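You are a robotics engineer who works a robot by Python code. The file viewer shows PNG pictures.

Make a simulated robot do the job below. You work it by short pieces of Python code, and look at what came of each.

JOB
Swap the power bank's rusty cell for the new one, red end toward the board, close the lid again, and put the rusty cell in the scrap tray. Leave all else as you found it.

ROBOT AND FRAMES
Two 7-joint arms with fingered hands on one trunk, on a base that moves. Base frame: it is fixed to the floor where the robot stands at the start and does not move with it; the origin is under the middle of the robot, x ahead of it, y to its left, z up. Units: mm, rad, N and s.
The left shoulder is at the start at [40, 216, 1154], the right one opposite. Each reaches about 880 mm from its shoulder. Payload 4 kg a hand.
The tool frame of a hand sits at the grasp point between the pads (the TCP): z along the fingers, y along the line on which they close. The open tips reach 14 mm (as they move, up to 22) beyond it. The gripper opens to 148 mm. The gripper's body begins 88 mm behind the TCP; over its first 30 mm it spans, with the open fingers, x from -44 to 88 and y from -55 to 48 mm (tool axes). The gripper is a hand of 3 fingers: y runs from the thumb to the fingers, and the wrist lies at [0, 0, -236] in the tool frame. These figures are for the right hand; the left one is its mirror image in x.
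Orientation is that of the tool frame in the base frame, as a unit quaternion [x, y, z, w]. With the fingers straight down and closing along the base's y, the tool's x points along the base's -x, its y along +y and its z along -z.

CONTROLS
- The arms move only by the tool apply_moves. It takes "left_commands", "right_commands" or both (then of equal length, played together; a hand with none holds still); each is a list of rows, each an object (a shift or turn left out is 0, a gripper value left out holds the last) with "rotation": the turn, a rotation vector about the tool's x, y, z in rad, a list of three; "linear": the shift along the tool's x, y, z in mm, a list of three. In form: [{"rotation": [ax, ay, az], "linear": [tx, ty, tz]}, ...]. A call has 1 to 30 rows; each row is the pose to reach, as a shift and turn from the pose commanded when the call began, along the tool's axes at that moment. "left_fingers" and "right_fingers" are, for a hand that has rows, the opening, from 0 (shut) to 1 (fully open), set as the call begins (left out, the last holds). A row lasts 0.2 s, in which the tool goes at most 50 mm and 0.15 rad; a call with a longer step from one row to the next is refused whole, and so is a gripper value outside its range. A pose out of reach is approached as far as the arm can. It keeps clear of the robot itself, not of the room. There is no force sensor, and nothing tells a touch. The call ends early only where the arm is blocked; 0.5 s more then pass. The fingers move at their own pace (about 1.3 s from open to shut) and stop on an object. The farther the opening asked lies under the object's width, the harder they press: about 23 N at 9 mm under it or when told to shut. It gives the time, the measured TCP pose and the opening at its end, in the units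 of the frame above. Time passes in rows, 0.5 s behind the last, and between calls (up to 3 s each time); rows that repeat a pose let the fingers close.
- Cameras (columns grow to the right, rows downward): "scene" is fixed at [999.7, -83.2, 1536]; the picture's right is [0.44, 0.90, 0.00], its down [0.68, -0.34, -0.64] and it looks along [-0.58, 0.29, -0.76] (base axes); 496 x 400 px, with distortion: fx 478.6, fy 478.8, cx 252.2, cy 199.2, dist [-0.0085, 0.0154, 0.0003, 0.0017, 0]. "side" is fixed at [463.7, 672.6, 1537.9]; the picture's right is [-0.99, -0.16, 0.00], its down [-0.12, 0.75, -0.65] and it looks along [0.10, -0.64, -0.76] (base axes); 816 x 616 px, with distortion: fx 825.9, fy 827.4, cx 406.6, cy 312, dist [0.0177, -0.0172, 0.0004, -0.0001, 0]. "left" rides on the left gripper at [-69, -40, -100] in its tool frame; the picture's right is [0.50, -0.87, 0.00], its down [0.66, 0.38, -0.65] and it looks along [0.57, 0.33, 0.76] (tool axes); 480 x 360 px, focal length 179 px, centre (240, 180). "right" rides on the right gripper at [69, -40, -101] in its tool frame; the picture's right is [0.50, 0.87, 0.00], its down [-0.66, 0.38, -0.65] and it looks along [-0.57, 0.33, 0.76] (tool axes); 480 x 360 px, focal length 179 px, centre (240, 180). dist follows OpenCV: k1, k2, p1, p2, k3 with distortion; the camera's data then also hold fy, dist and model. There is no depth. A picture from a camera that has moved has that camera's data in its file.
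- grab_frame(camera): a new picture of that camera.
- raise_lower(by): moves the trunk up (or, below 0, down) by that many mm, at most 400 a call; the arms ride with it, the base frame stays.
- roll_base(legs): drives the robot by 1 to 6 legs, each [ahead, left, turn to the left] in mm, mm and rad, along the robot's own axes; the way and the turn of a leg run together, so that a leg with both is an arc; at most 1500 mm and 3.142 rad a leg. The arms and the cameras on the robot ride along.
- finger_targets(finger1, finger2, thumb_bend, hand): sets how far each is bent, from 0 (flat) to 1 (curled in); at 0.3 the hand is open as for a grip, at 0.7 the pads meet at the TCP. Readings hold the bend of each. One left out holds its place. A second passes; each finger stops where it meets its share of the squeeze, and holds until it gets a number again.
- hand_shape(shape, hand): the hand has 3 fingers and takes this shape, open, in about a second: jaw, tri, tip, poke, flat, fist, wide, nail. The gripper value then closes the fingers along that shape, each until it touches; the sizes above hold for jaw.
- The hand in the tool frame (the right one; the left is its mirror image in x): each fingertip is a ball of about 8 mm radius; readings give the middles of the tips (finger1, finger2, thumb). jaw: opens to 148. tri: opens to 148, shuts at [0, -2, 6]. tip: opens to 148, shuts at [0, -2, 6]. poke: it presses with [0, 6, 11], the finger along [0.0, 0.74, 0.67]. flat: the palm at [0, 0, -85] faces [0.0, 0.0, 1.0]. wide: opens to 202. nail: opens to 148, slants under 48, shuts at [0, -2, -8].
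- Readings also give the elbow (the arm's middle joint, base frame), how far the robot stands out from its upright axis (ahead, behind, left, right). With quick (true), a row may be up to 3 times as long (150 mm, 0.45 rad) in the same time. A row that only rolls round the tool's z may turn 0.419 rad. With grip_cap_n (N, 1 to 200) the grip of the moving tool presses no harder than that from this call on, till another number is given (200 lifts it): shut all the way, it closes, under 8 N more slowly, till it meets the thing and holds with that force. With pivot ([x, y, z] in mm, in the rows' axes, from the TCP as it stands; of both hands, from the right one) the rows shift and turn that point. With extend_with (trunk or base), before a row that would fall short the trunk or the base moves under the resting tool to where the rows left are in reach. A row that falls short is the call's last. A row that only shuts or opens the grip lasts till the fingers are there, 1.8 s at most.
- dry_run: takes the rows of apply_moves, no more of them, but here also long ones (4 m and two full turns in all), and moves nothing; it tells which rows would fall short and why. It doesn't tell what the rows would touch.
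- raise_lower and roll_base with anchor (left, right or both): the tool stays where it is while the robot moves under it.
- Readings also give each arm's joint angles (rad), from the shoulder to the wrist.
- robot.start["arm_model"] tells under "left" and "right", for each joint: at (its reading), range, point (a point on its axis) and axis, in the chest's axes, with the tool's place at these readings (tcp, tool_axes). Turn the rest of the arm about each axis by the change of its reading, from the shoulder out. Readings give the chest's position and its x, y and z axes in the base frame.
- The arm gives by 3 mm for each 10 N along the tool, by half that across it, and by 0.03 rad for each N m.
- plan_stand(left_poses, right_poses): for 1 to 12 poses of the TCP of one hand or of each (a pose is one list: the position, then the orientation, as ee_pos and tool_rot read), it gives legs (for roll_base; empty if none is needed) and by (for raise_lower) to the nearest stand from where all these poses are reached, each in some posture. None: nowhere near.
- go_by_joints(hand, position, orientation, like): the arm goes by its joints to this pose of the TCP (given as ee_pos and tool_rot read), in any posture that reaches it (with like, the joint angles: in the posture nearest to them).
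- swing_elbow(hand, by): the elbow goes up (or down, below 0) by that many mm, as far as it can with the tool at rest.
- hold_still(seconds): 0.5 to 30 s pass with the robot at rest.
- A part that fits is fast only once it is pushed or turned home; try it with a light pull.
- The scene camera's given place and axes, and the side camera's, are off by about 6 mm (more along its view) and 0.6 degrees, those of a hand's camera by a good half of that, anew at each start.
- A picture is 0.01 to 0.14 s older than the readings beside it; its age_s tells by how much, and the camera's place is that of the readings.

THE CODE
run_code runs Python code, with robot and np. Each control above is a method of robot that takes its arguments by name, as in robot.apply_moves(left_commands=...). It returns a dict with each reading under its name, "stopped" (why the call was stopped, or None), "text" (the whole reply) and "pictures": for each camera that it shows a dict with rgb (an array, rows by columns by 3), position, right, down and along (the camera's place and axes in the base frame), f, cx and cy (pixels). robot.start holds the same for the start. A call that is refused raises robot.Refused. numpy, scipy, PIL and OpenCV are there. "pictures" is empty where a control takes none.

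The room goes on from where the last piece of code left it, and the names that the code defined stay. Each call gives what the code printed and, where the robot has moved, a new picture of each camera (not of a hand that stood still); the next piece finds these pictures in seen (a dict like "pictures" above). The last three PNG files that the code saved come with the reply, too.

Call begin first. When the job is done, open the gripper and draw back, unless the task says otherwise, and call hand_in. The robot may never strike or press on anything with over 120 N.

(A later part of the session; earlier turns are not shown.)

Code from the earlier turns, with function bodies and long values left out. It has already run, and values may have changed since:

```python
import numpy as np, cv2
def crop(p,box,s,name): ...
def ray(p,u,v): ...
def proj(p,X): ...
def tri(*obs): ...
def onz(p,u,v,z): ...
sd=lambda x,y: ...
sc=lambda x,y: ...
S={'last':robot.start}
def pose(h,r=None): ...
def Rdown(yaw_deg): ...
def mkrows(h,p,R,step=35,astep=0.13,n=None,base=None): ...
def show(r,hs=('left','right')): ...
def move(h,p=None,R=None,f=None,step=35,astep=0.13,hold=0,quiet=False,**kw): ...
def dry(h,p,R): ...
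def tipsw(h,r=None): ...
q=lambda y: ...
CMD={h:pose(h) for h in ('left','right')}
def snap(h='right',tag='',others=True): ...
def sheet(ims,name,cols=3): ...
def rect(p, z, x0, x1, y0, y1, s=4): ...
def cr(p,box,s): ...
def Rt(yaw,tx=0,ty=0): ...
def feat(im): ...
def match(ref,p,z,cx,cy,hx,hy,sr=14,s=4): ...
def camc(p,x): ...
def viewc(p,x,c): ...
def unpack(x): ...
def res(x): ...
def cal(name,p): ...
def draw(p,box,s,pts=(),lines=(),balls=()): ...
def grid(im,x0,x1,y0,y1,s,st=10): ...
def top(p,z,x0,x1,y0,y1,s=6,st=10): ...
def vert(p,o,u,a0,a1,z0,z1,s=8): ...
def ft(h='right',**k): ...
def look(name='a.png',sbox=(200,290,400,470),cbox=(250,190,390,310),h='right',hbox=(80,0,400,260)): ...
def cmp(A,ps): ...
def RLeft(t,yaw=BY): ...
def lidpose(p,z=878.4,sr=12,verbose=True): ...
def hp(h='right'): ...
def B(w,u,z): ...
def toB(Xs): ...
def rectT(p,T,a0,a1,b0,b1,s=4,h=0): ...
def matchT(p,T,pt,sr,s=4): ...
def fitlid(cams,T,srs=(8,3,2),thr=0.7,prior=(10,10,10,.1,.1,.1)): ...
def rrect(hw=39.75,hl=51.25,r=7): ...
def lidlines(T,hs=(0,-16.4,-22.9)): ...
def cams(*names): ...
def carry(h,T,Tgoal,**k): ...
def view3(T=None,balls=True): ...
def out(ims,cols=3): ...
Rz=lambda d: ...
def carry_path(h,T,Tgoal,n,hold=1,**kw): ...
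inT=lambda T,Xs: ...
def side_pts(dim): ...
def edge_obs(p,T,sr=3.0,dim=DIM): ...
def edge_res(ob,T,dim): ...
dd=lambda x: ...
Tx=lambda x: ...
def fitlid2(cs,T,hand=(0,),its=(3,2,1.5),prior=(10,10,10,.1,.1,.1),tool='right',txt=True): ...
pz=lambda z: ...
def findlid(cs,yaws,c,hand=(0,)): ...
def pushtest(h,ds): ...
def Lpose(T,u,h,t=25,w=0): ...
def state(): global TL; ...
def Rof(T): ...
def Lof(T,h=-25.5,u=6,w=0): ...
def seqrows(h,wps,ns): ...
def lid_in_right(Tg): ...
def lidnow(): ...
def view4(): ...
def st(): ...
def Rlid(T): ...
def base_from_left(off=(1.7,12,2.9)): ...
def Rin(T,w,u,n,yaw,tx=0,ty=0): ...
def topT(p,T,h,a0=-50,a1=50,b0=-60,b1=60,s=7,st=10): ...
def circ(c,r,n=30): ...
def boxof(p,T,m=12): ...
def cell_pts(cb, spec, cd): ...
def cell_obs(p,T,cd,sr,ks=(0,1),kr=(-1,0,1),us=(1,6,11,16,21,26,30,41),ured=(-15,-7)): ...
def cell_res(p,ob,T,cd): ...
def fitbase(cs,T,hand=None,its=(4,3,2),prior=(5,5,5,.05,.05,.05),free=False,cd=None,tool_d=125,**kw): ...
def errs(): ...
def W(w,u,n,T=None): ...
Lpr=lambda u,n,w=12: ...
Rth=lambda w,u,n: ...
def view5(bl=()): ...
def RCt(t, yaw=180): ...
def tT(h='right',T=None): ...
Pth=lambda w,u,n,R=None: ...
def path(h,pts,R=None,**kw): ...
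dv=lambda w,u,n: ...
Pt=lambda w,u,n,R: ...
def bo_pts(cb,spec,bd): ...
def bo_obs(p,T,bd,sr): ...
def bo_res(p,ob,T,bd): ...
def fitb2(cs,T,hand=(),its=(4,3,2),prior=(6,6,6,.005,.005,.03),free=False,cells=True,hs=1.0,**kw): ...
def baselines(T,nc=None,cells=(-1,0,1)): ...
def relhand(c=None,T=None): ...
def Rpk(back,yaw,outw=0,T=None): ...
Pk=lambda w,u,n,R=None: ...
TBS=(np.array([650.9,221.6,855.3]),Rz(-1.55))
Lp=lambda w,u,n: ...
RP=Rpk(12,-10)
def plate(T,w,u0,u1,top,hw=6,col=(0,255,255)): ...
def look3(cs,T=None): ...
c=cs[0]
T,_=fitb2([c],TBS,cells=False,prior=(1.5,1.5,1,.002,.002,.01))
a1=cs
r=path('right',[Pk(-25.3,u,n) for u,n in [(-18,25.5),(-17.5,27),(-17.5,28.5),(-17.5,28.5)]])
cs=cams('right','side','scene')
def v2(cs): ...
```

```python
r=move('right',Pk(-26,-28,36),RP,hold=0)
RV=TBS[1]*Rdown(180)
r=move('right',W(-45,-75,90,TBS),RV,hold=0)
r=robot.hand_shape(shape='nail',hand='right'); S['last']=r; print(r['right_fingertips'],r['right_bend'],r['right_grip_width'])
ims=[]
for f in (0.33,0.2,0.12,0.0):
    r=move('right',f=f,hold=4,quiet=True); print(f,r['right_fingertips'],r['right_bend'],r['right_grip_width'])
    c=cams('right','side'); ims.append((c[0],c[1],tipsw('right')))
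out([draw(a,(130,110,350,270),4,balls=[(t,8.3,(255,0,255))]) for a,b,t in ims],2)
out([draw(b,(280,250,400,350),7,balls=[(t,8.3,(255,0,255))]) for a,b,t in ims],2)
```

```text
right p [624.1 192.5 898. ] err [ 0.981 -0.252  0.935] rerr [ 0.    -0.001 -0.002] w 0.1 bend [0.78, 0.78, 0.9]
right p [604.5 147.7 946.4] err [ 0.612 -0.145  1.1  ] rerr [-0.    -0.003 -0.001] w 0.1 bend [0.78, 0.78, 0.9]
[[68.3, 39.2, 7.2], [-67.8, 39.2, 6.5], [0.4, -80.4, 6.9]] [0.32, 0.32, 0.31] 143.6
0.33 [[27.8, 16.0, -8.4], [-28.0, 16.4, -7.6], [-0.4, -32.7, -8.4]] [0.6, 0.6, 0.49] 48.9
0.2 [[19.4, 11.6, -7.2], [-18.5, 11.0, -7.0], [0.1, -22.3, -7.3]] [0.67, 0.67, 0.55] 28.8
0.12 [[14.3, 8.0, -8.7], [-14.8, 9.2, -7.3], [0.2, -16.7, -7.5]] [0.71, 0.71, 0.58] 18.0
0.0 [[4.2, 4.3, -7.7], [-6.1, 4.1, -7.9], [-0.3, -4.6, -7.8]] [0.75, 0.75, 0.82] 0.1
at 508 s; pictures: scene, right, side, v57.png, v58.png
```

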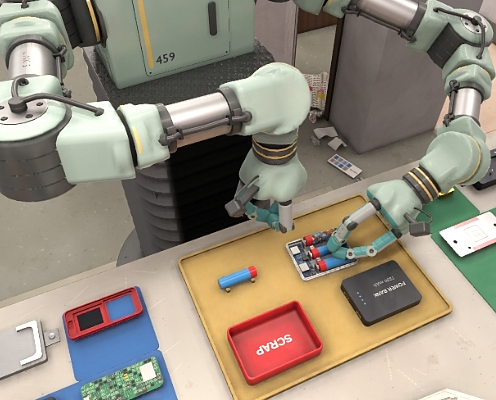

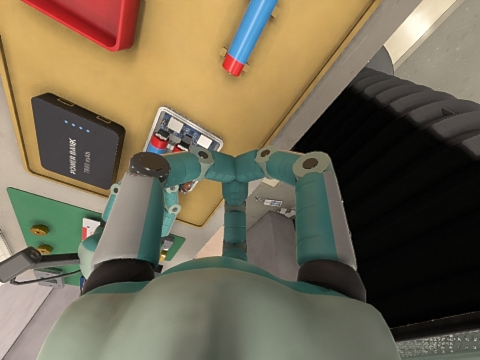

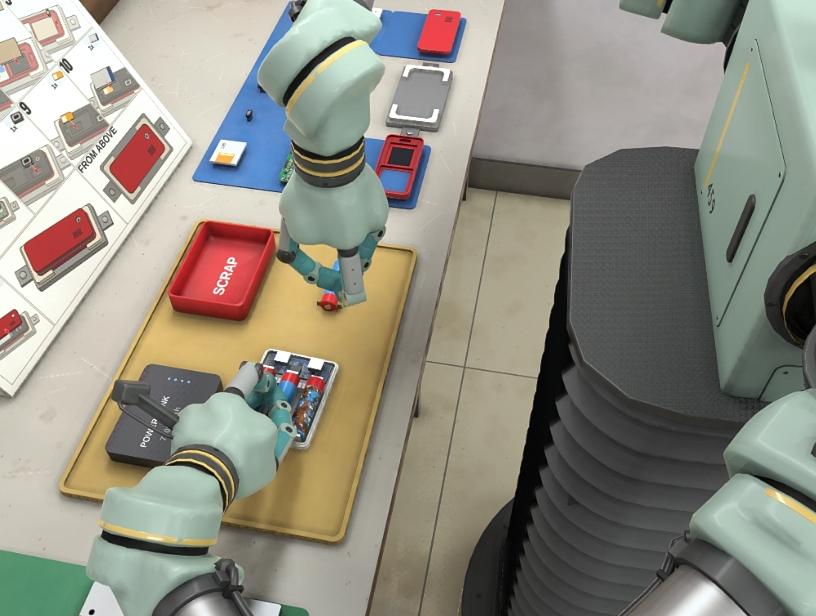

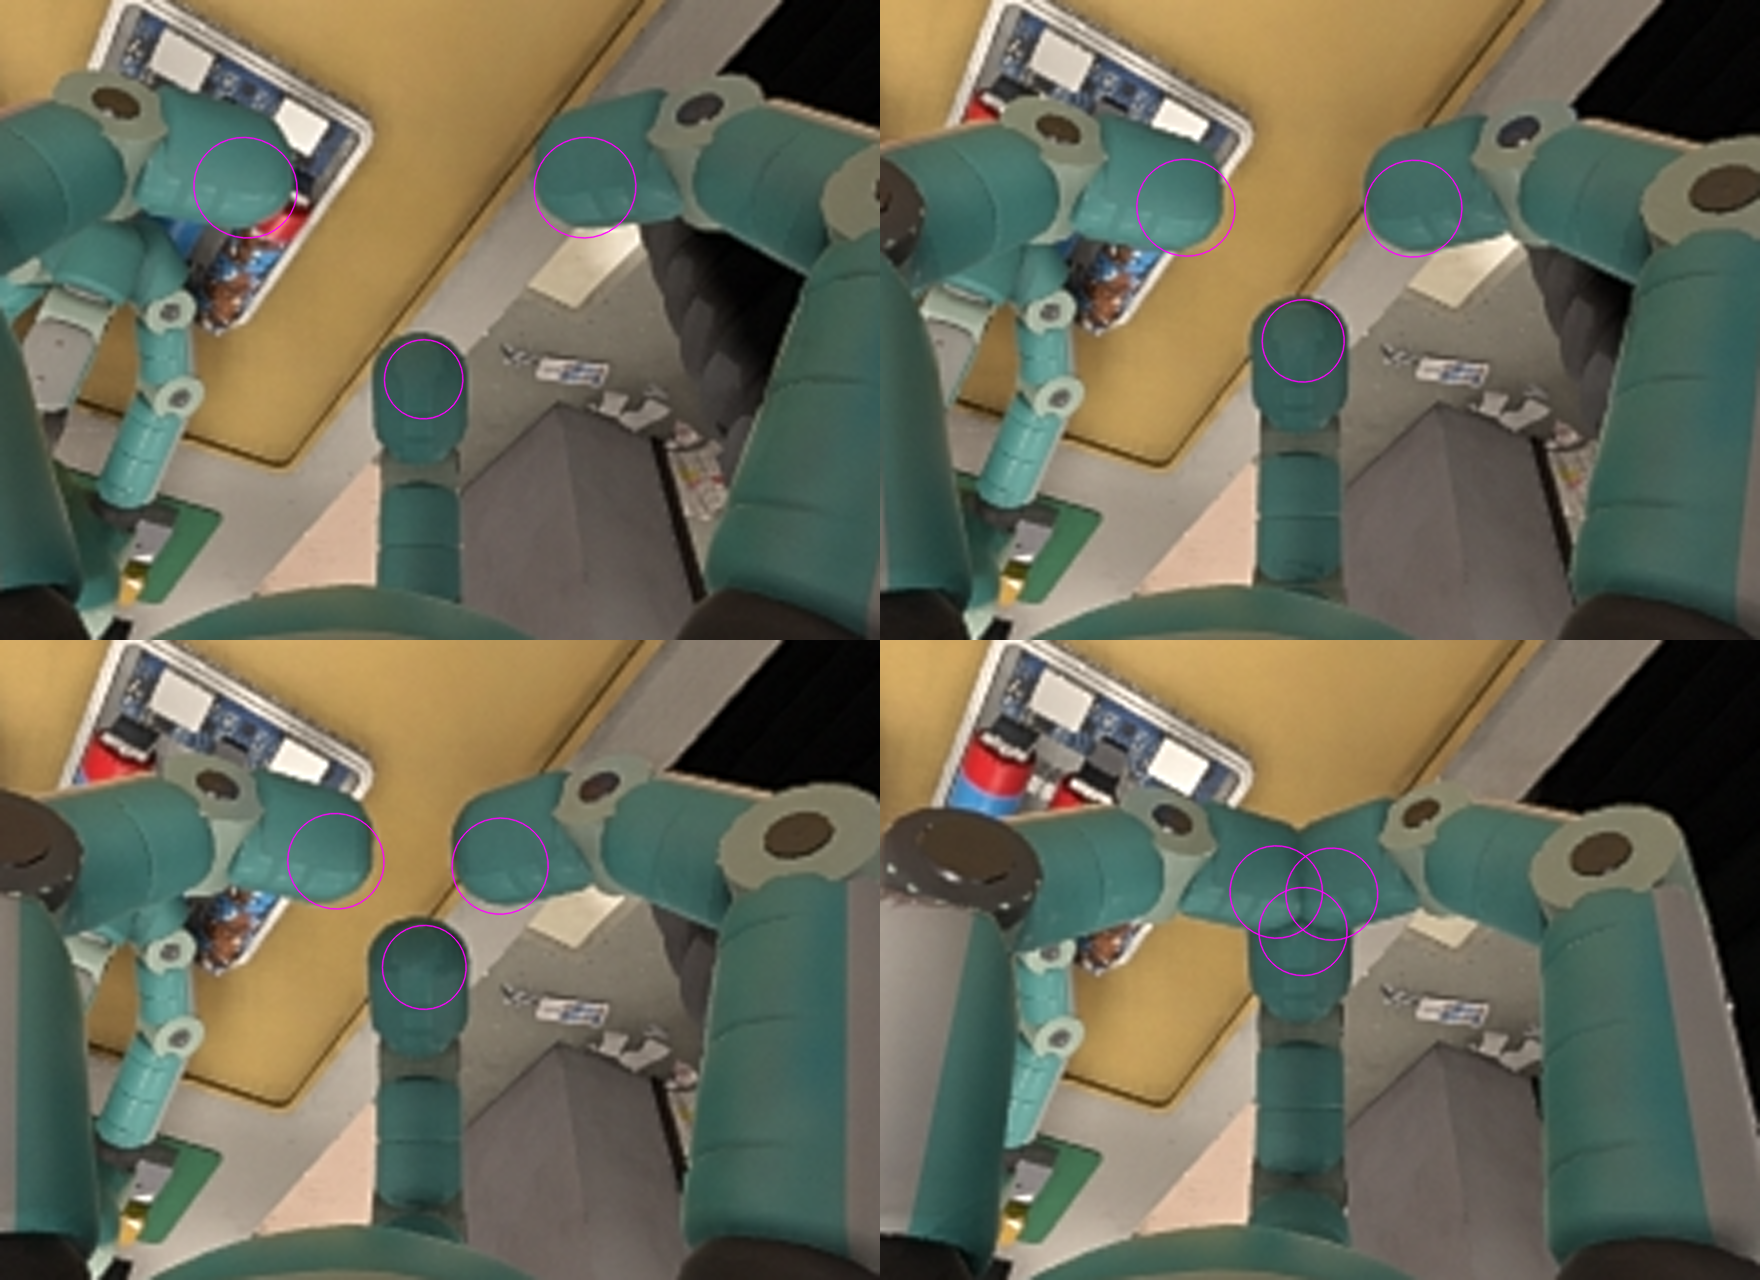

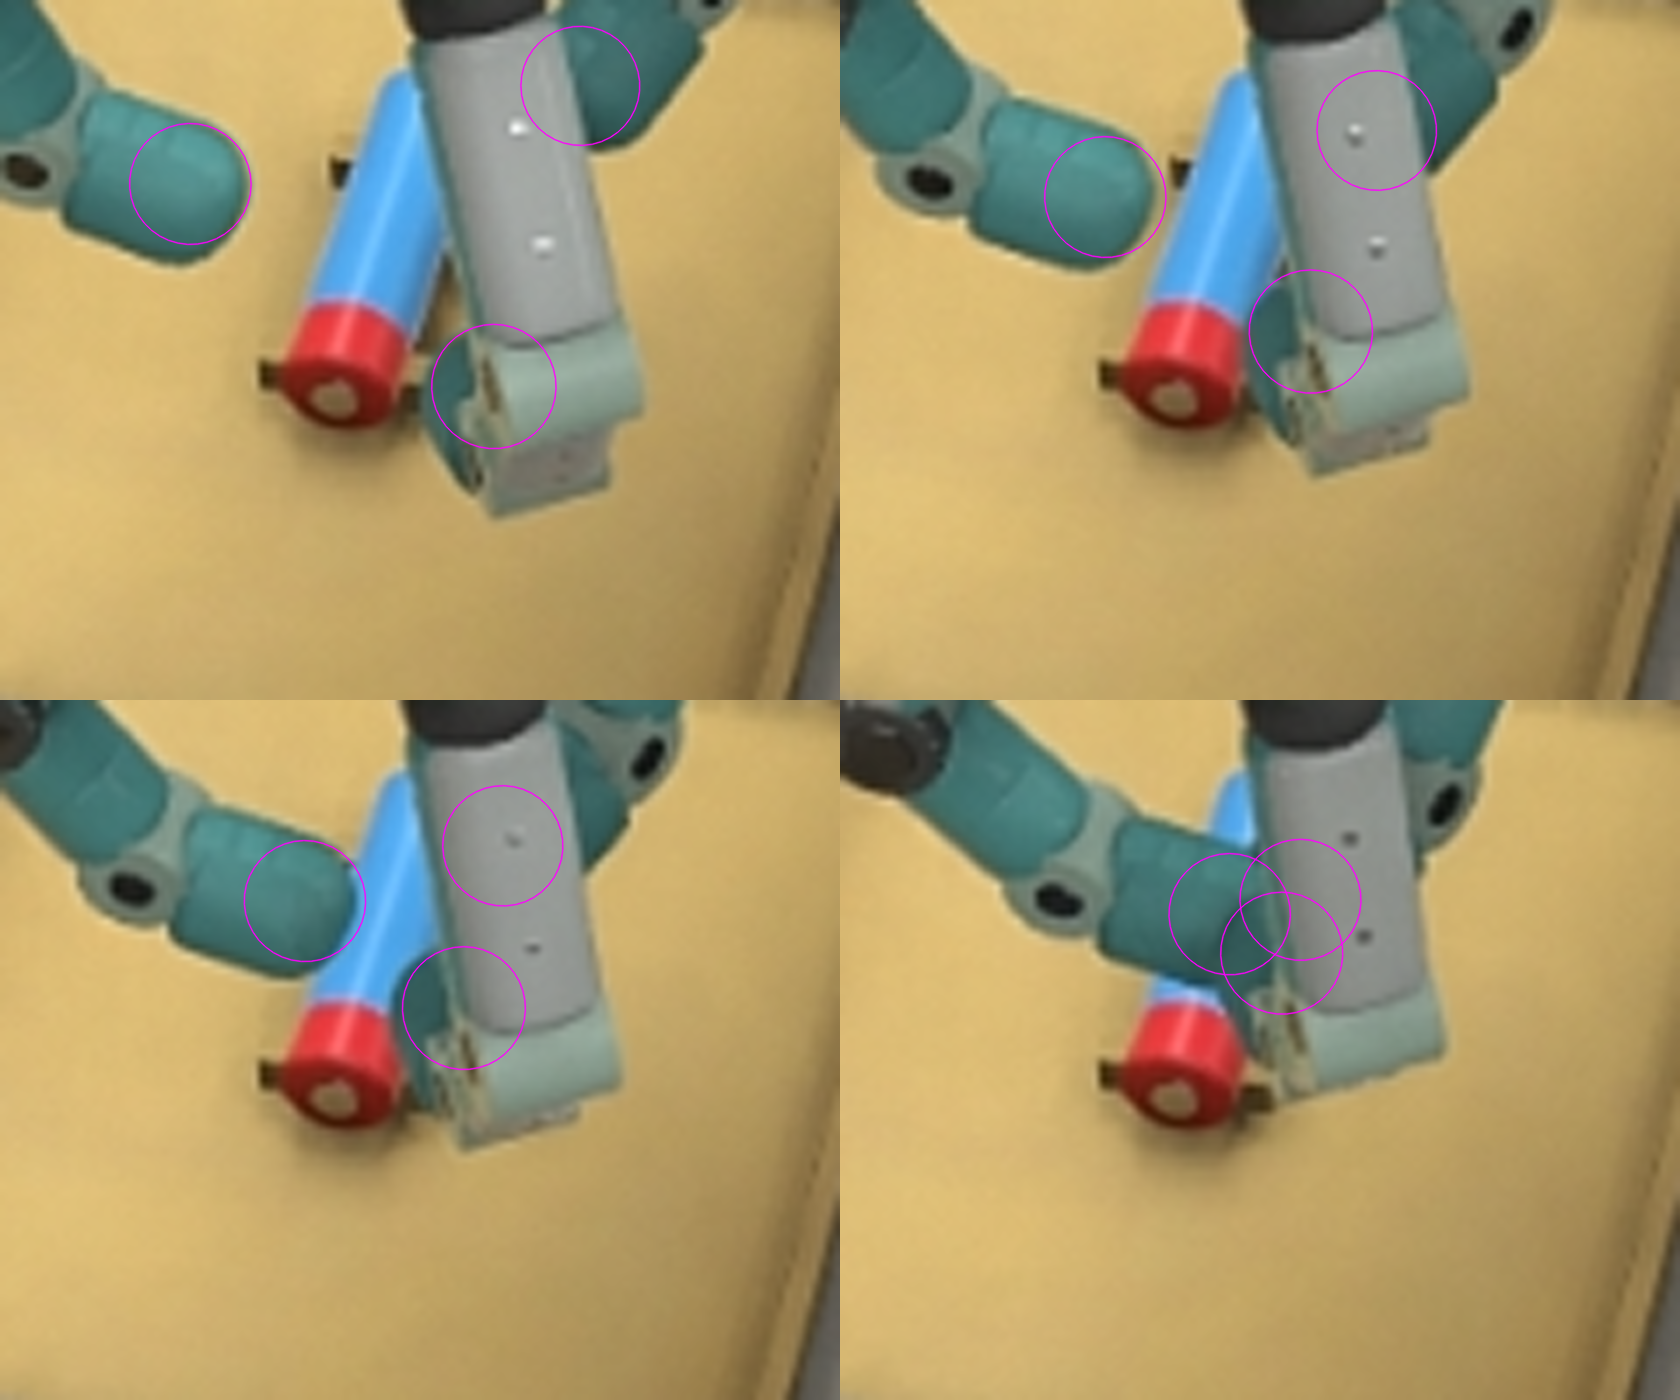

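```python
r=robot.hand_shape(shape='jaw',hand='right'); S['last']=r
r=move('right',f=0.2,hold=3)
cs=cams('right','side','scene')
T,cc=fitb2(cs,(TBS[0]+[-2,3,0],Rz(-5)),hand=(0,),cells=False,its=(5,4,3,2),prior=(6,6,.3,.001,.001,.08))
print(tT('left',T))
out([draw(cc[0],(130,90,260,220),7,lines=baselines(T)),draw(cs[1],(240,330,370,460),7,lines=baselines(T)),draw(cs[2],(270,200,370,295),9,lines=baselines(T))],2)
```

```text
right p [604.6 147.7 946.3] err [ 0.712 -0.145  1.   ] rerr [-0.001 -0.001 -0.004] w 29.4 bend [0.63, 0.62, 0.62]
base [648.244 224.935 856.664] rpy [ 0.004 -0.013 -5.785] n [0, 0, 0] [26, 17, 33] med 0.22  hand [[-2.3, -1.3, 2.3]]
[[17.7, 15.9, 26.1], [8.6, 14.8, 24.7], [14.5, 11.6, 33.6]]
at 512 s; pictures: scene, right, side, v59.png
```

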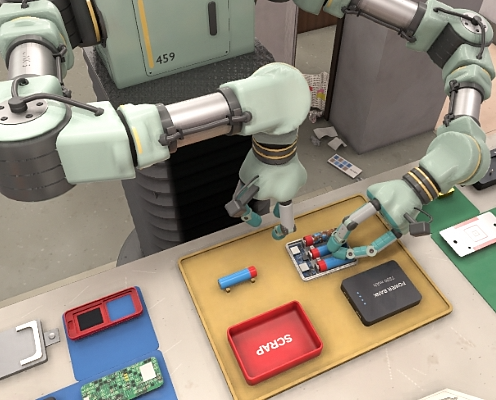

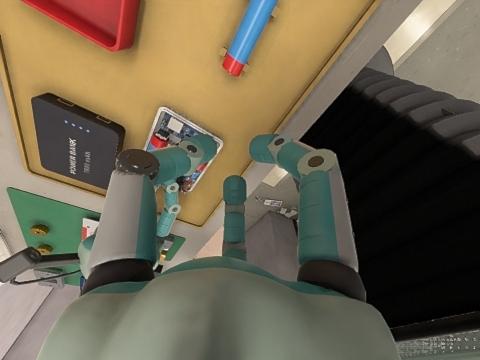

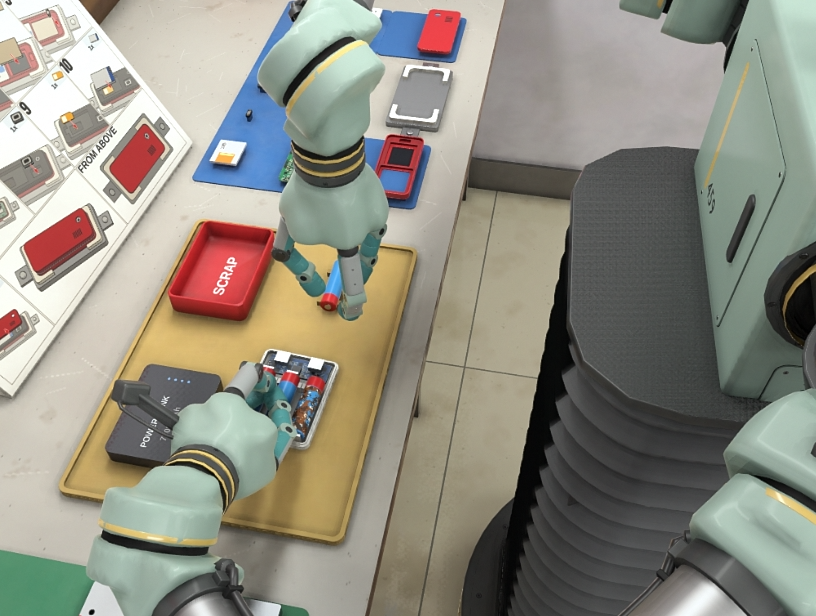

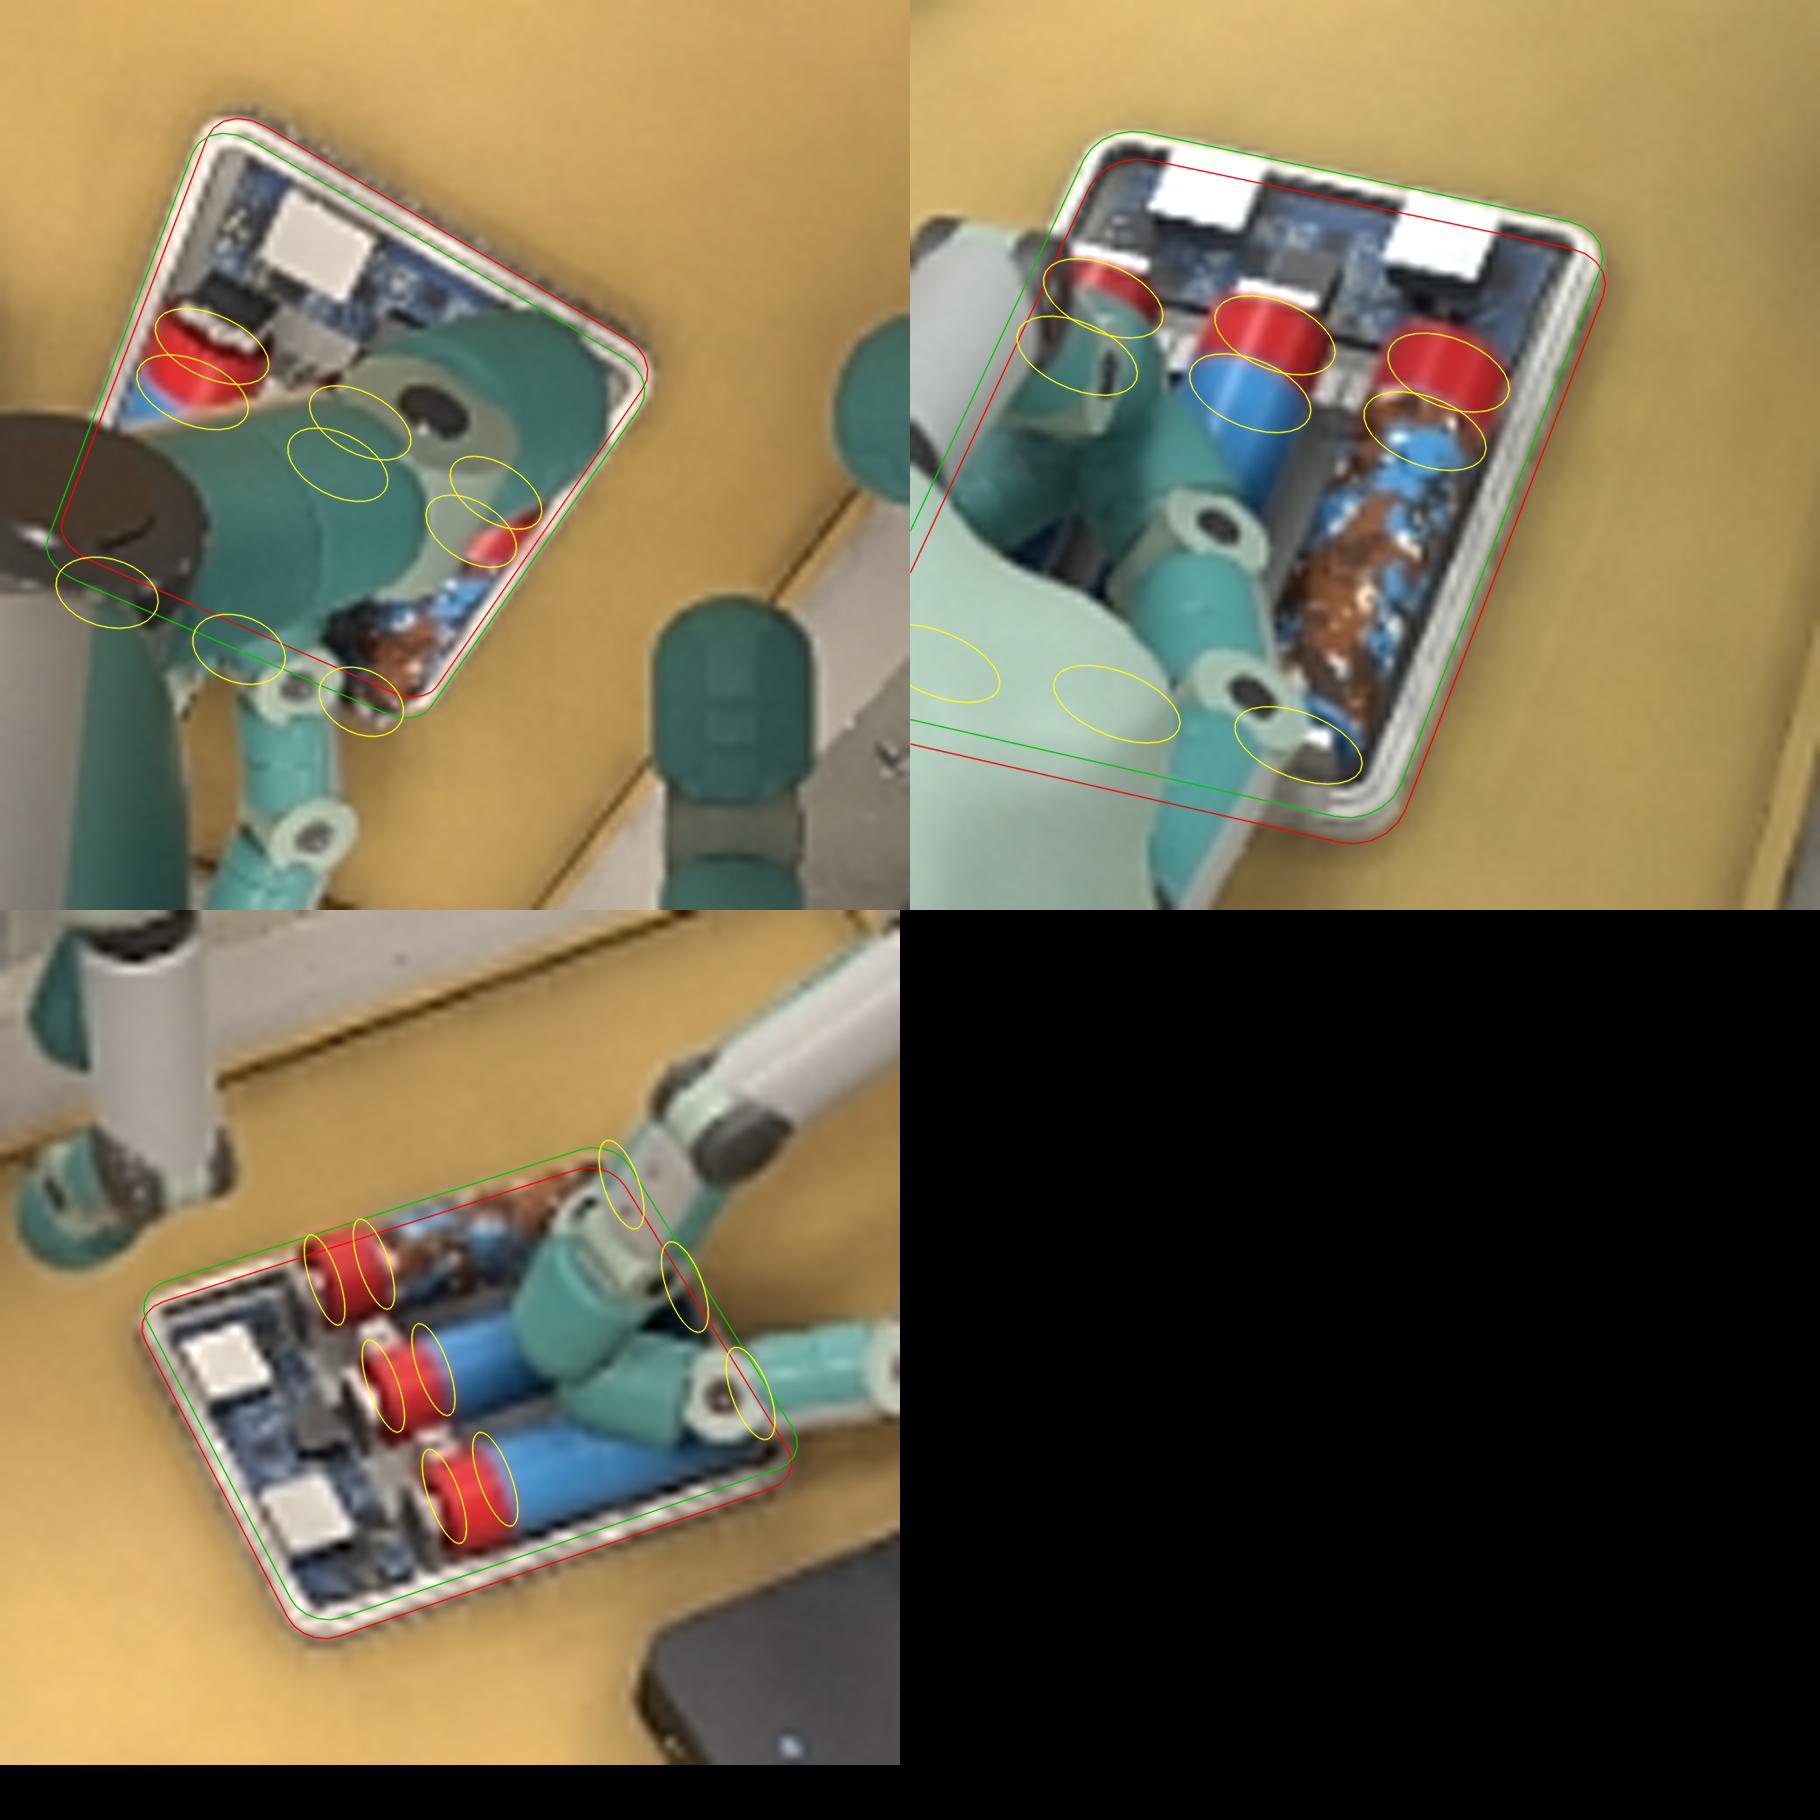

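```python
TBS=(np.array([648.3,224.9,855.3]),Rz(-5.8))
R16=RCt(-16)
TH3=np.array([0,-22.8,6.0])
r=move('right',Pt(-14,-12,50,R16),R16,hold=0)
r=move('right',Pt(-14,-4,33,R16),R16,hold=1)
cs=cams('right','side','scene')
T,c1=relhand(cs[0])
out([draw(c1,(140,50,320,230),5,lines=baselines(T)),cr(c1,(140,50,320,230),5),draw(cs[1],(260,330,360,460),7),draw(cs[2],(270,200,370,295),9)],2)
```

```text
right p [609.5 218.8 904.1] err [-0.209  2.042 -0.683] rerr [-0.001  0.002 -0.002] w 29.4 bend [0.63, 0.62, 0.62]
right p [610.9 224.1 888.3] err [ 0.382 -0.617  0.517] rerr [0.001 0.002 0.003] w 29.4 bend [0.63, 0.62, 0.62]
base [648.503 225.697 854.727] rpy [ 0.006 -0.005 -6.058] n [0] [22] med 0.1  hand []
  tcp [-37.2  -5.6  33.6] tips [[-45.7, -24.3, 25.6], [-46.6, 15.0, 24.0], [-13.9, -5.7, 34.3]] [[18.7, 10.5, 5.3], [-20.6, 11.5, 6.7], [0.3, -22.6, 5.7]]
at 514 s; pictures: scene, right, side, v60.png
```

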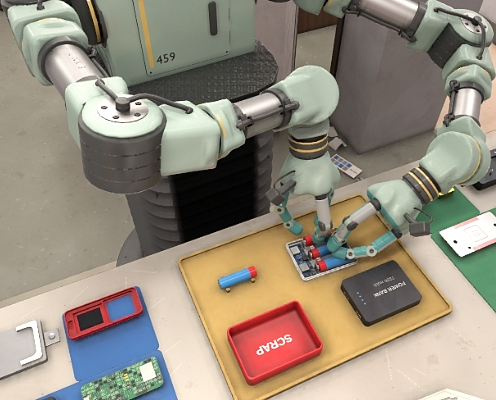

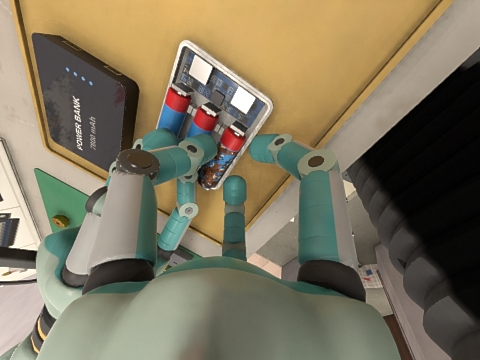

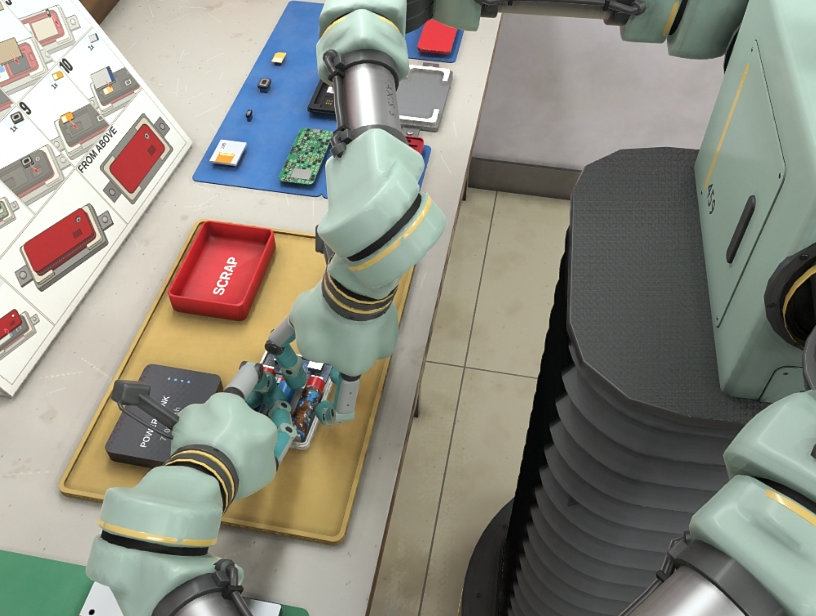

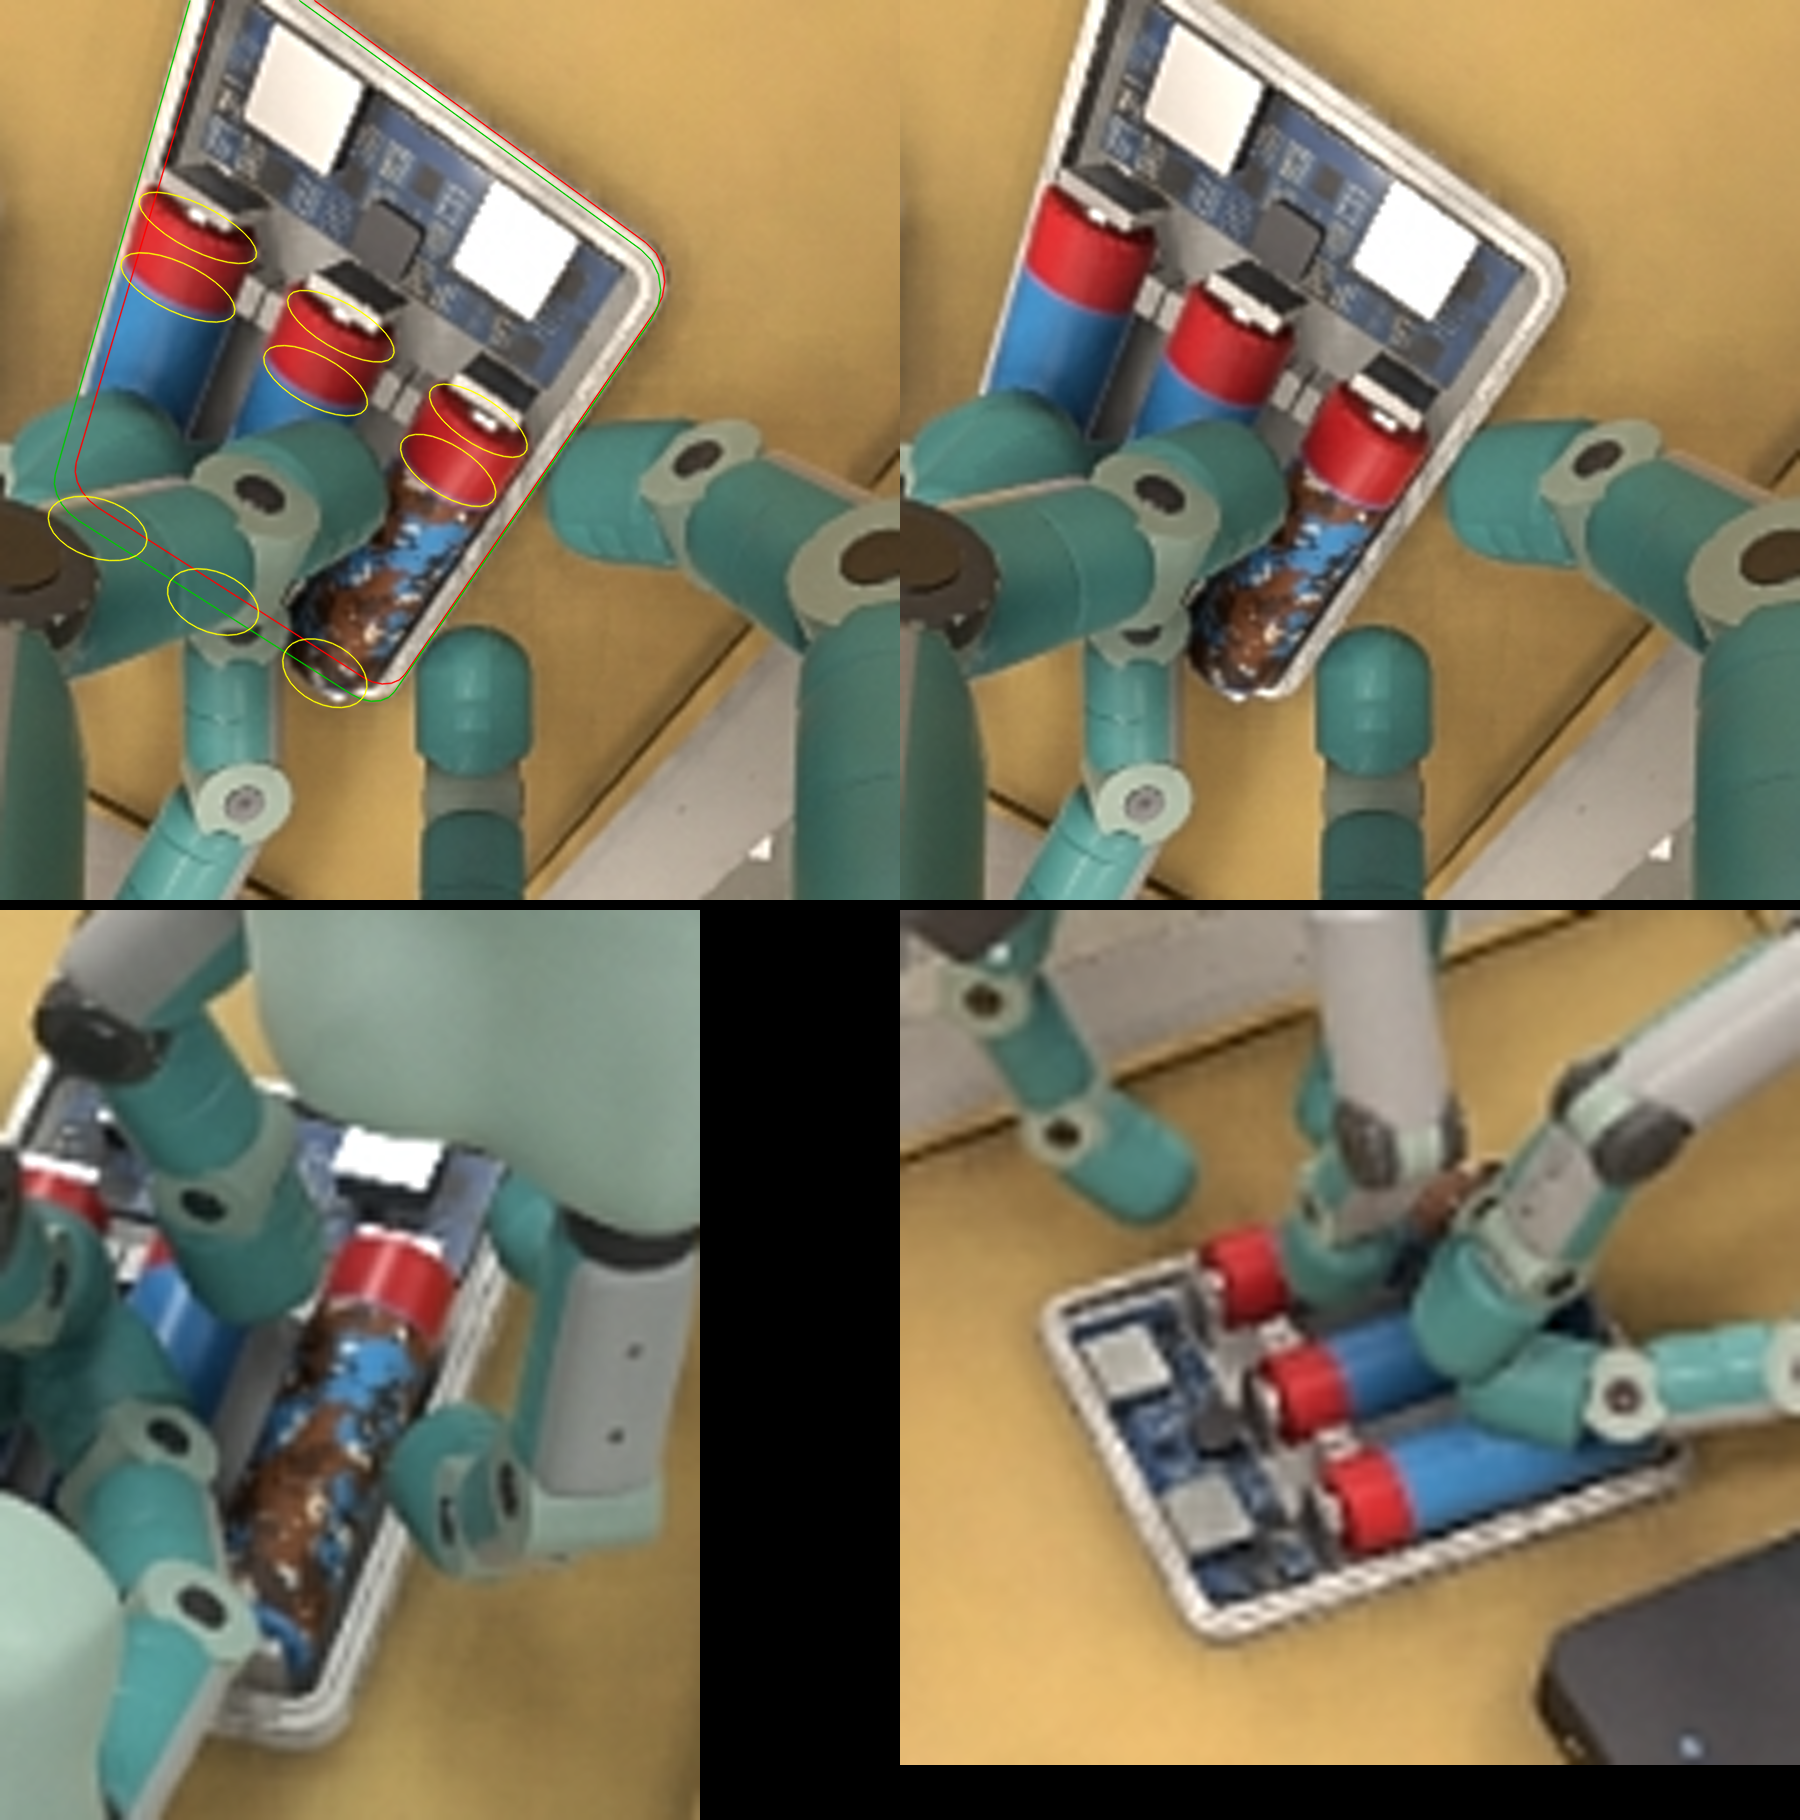

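```python
TBS=(np.array([648.4,225.3,855.2]),Rz(-6.0))
TH3=np.array([0,-24.3,6.0])
r=move('right',Pt(-14.5,-2,33,R16),R16,f=0.222,hold=3)
r=move('right',Pt(-14.5,-2,22,R16),R16,hold=0)
r=move('right',Pt(-14.3,-2,18.3,R16),R16,hold=1)
T,c1=relhand()
r=move('right',f=0,hold=4)
cs=cams('right','side','scene')
T2,c2=relhand(cs[0])
def v3(cs,T): return [draw(cs[0],(170,80,300,210),6,lines=baselines(T)),draw(cs[1],(270,345,360,455),7),draw(cs[2],(275,210,350,285),10)]
out([draw(c1,(170,80,300,210),6,lines=baselines(T))]+v3(cs,T2),2)
```

```text
right p [607.3 227.  888. ] err [-1.586 -0.354  0.73 ] rerr [0.001 0.002 0.003] w 30.8 bend [0.61, 0.61, 0.62]
right p [608.7 227.1 876.2] err [-0.186 -0.254 -0.07 ] rerr [ 0.002 -0.002  0.002] w 31.5 bend [0.61, 0.61, 0.61]
right p [609.8 227.1 873.7] err [ 0.715 -0.233  1.13 ] rerr [ 0.002 -0.002  0.003] w 33.3 bend [0.61, 0.61, 0.6]
base [648.334 225.162 854.256] rpy [-0.021 -0.022 -5.831] n [0] [22] med 0.12  hand []
  tcp [-38.5  -2.   19.5] tips [[-48.1, -23.3, 10.3], [-48.6, 19.2, 11.0], [-12.3, -1.7, 20.9]] [[21.3, 11.8, 6.1], [-21.2, 12.0, 5.4], [-0.2, -25.6, 5.9]]
right p [608.2 226.9 873.1] err [-0.885 -0.433  0.53 ] rerr [ 0.002  0.005 -0.   ] w 18.8 bend [0.7, 0.71, 0.6]
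base [648.189 225.417 853.842] rpy [ 0.031  0.002 -5.983] n [0] [16] med 0.08  hand []
  tcp [-39.9  -2.7  19.3] tips [[-44.7, -8.6, 11.5], [-44.2, 1.8, 12.5], [-15.2, -2.2, 21.2]] [[5.9, 6.7, 6.2], [-4.5, 5.9, 5.4], [-0.4, -24.3, 4.8]]
at 523 s; pictures: scene, right, side, v61.png
```

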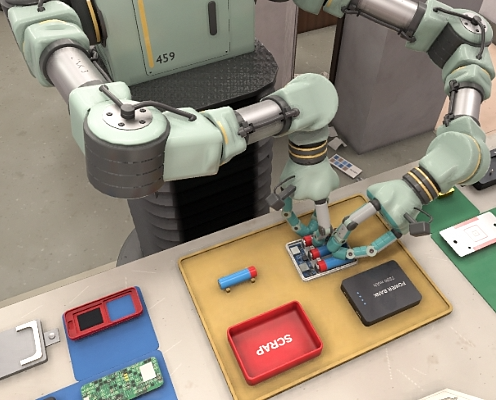

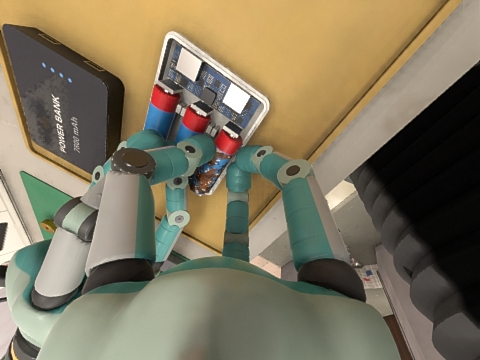

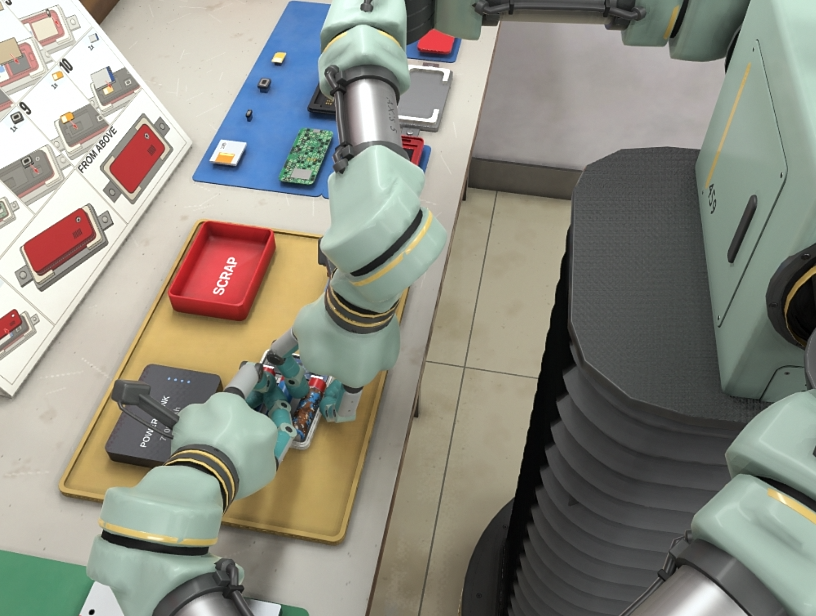

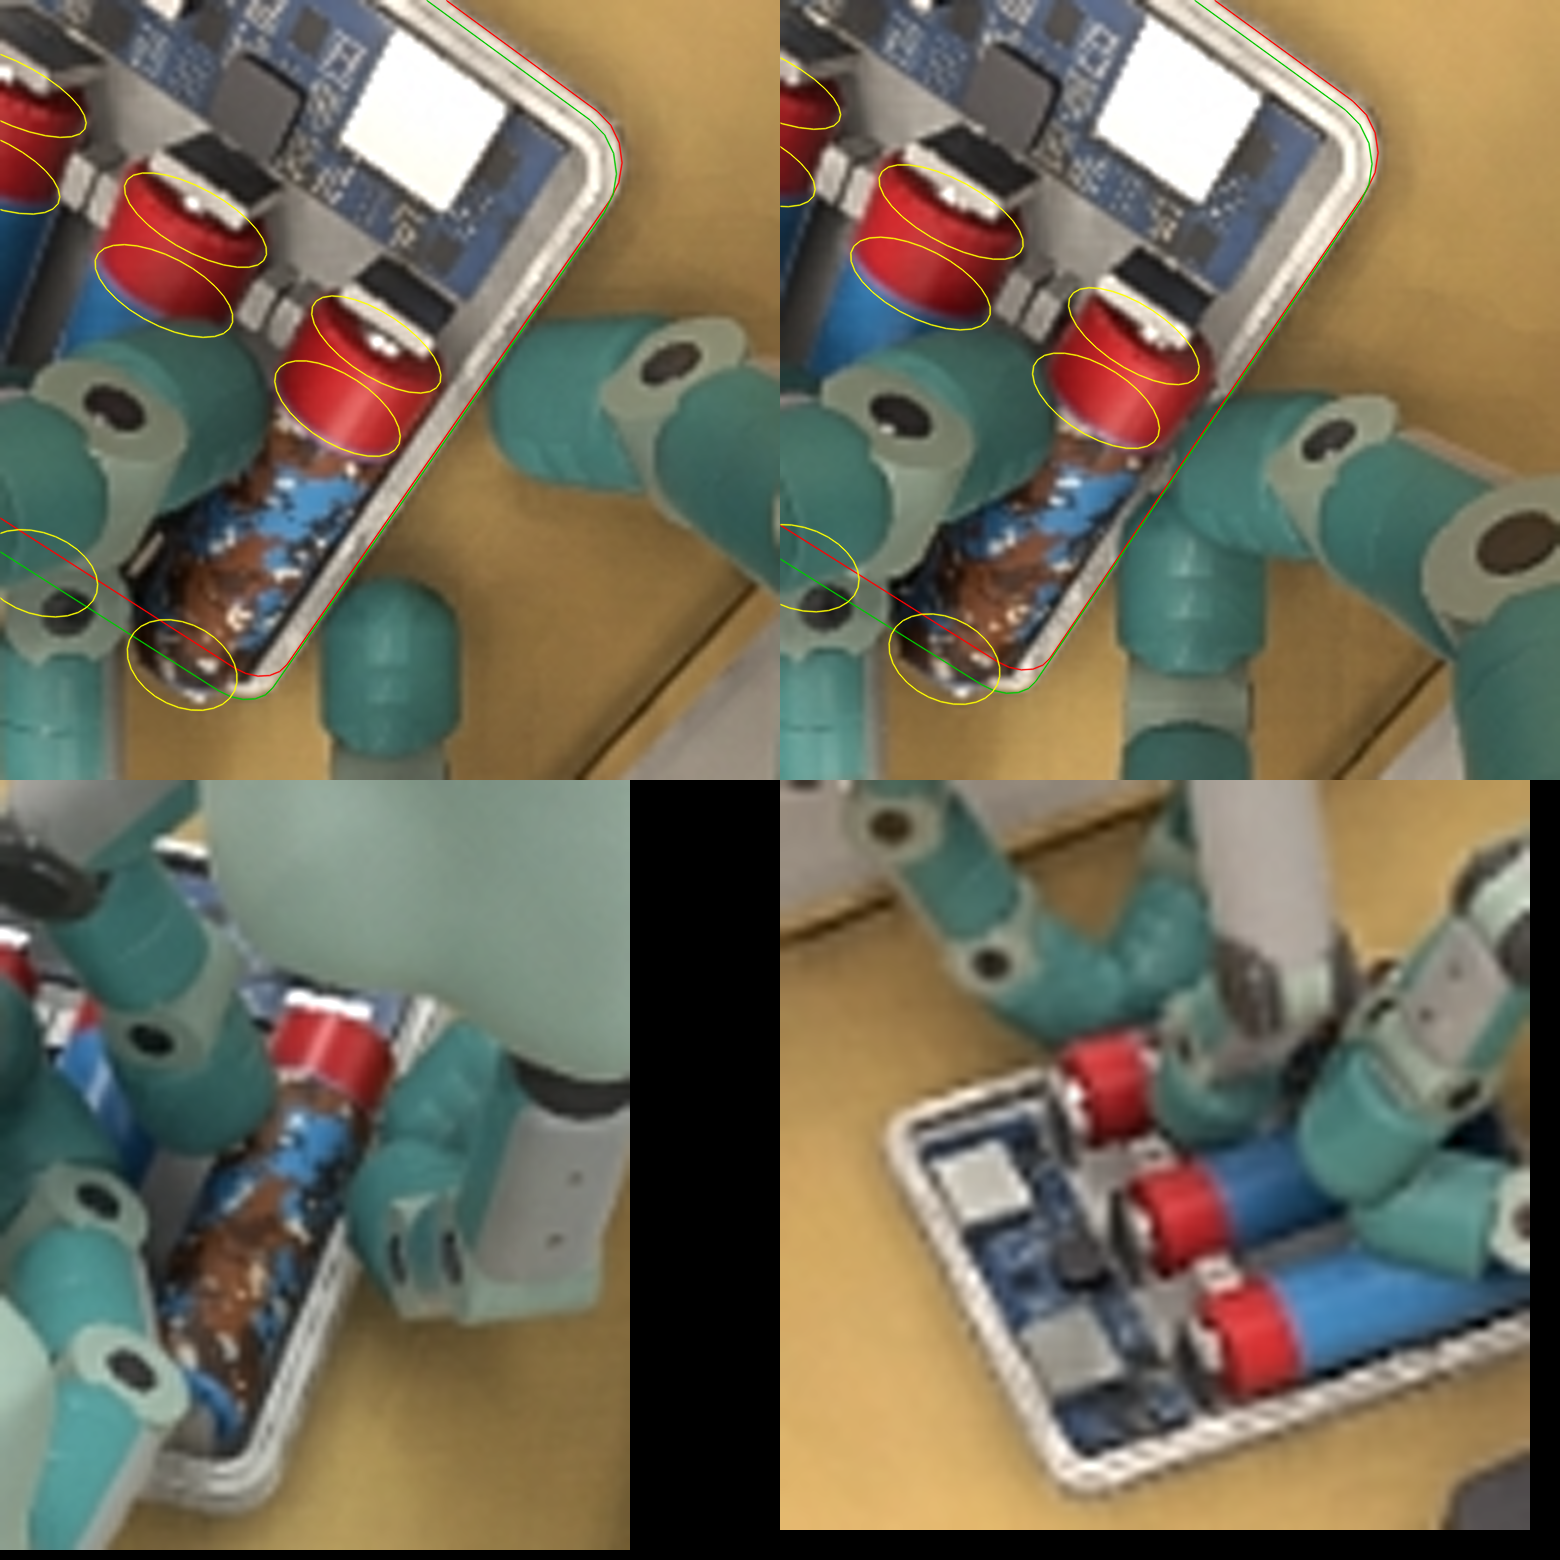

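```python
pg=CMD['right'][0].copy()
ims=[]
for steps in ([(-1.5,0,0),(-3,0,0),(-4.5,0,0),(-4.5,0,0)],[(-5.5,0,1),(-6.5,0,2),(-7,0,3),(-7,0,3)]):
    r=path('right',[pg+dv(*d) for d in steps])
    cs=cams('right','side','scene'); T2,c2=relhand(cs[0]); ims+=v3(cs,T2)
out(ims,3)
```

```text
right p [606.4 226.9 875.1] err [ 1.791 -0.904  2.53 ] rerr [ 0.001 -0.004 -0.001] w 18.8 bend [0.71, 0.72, 0.6]
base [649.301 224.784 855.246] rpy [ 0.016 -0.001 -6.13 ] n [0] [17] med 0.05  hand []
  tcp [-42.9  -2.5  19.9] tips [[-46.4, -7.0, 13.1], [-43.2, 0.2, 16.9], [-18.2, -2.0, 22.0]] [[4.5, 5.3, 5.5], [-2.7, 1.1, 2.8], [-0.4, -24.3, 4.8]]
right p [605.9 225.3 876. ] err [ 3.777 -2.765  0.43 ] rerr [-0.    -0.002 -0.   ] w 18.8 bend [0.71, 0.72, 0.6]
base [649.834 225.316 854.933] rpy [ 0.023 -0.003 -6.02 ] n [0] [17] med 0.12  hand []
  tcp [-43.7  -4.6  21.1] tips [[-46.5, -8.9, 15.0], [-43.7, -0.8, 18.2], [-19.0, -4.1, 23.2]] [[4.3, 4.4, 5.1], [-3.8, 0.8, 2.8], [-0.4, -24.3, 4.8]]
at 527 s; pictures: scene, side, v62.png
```

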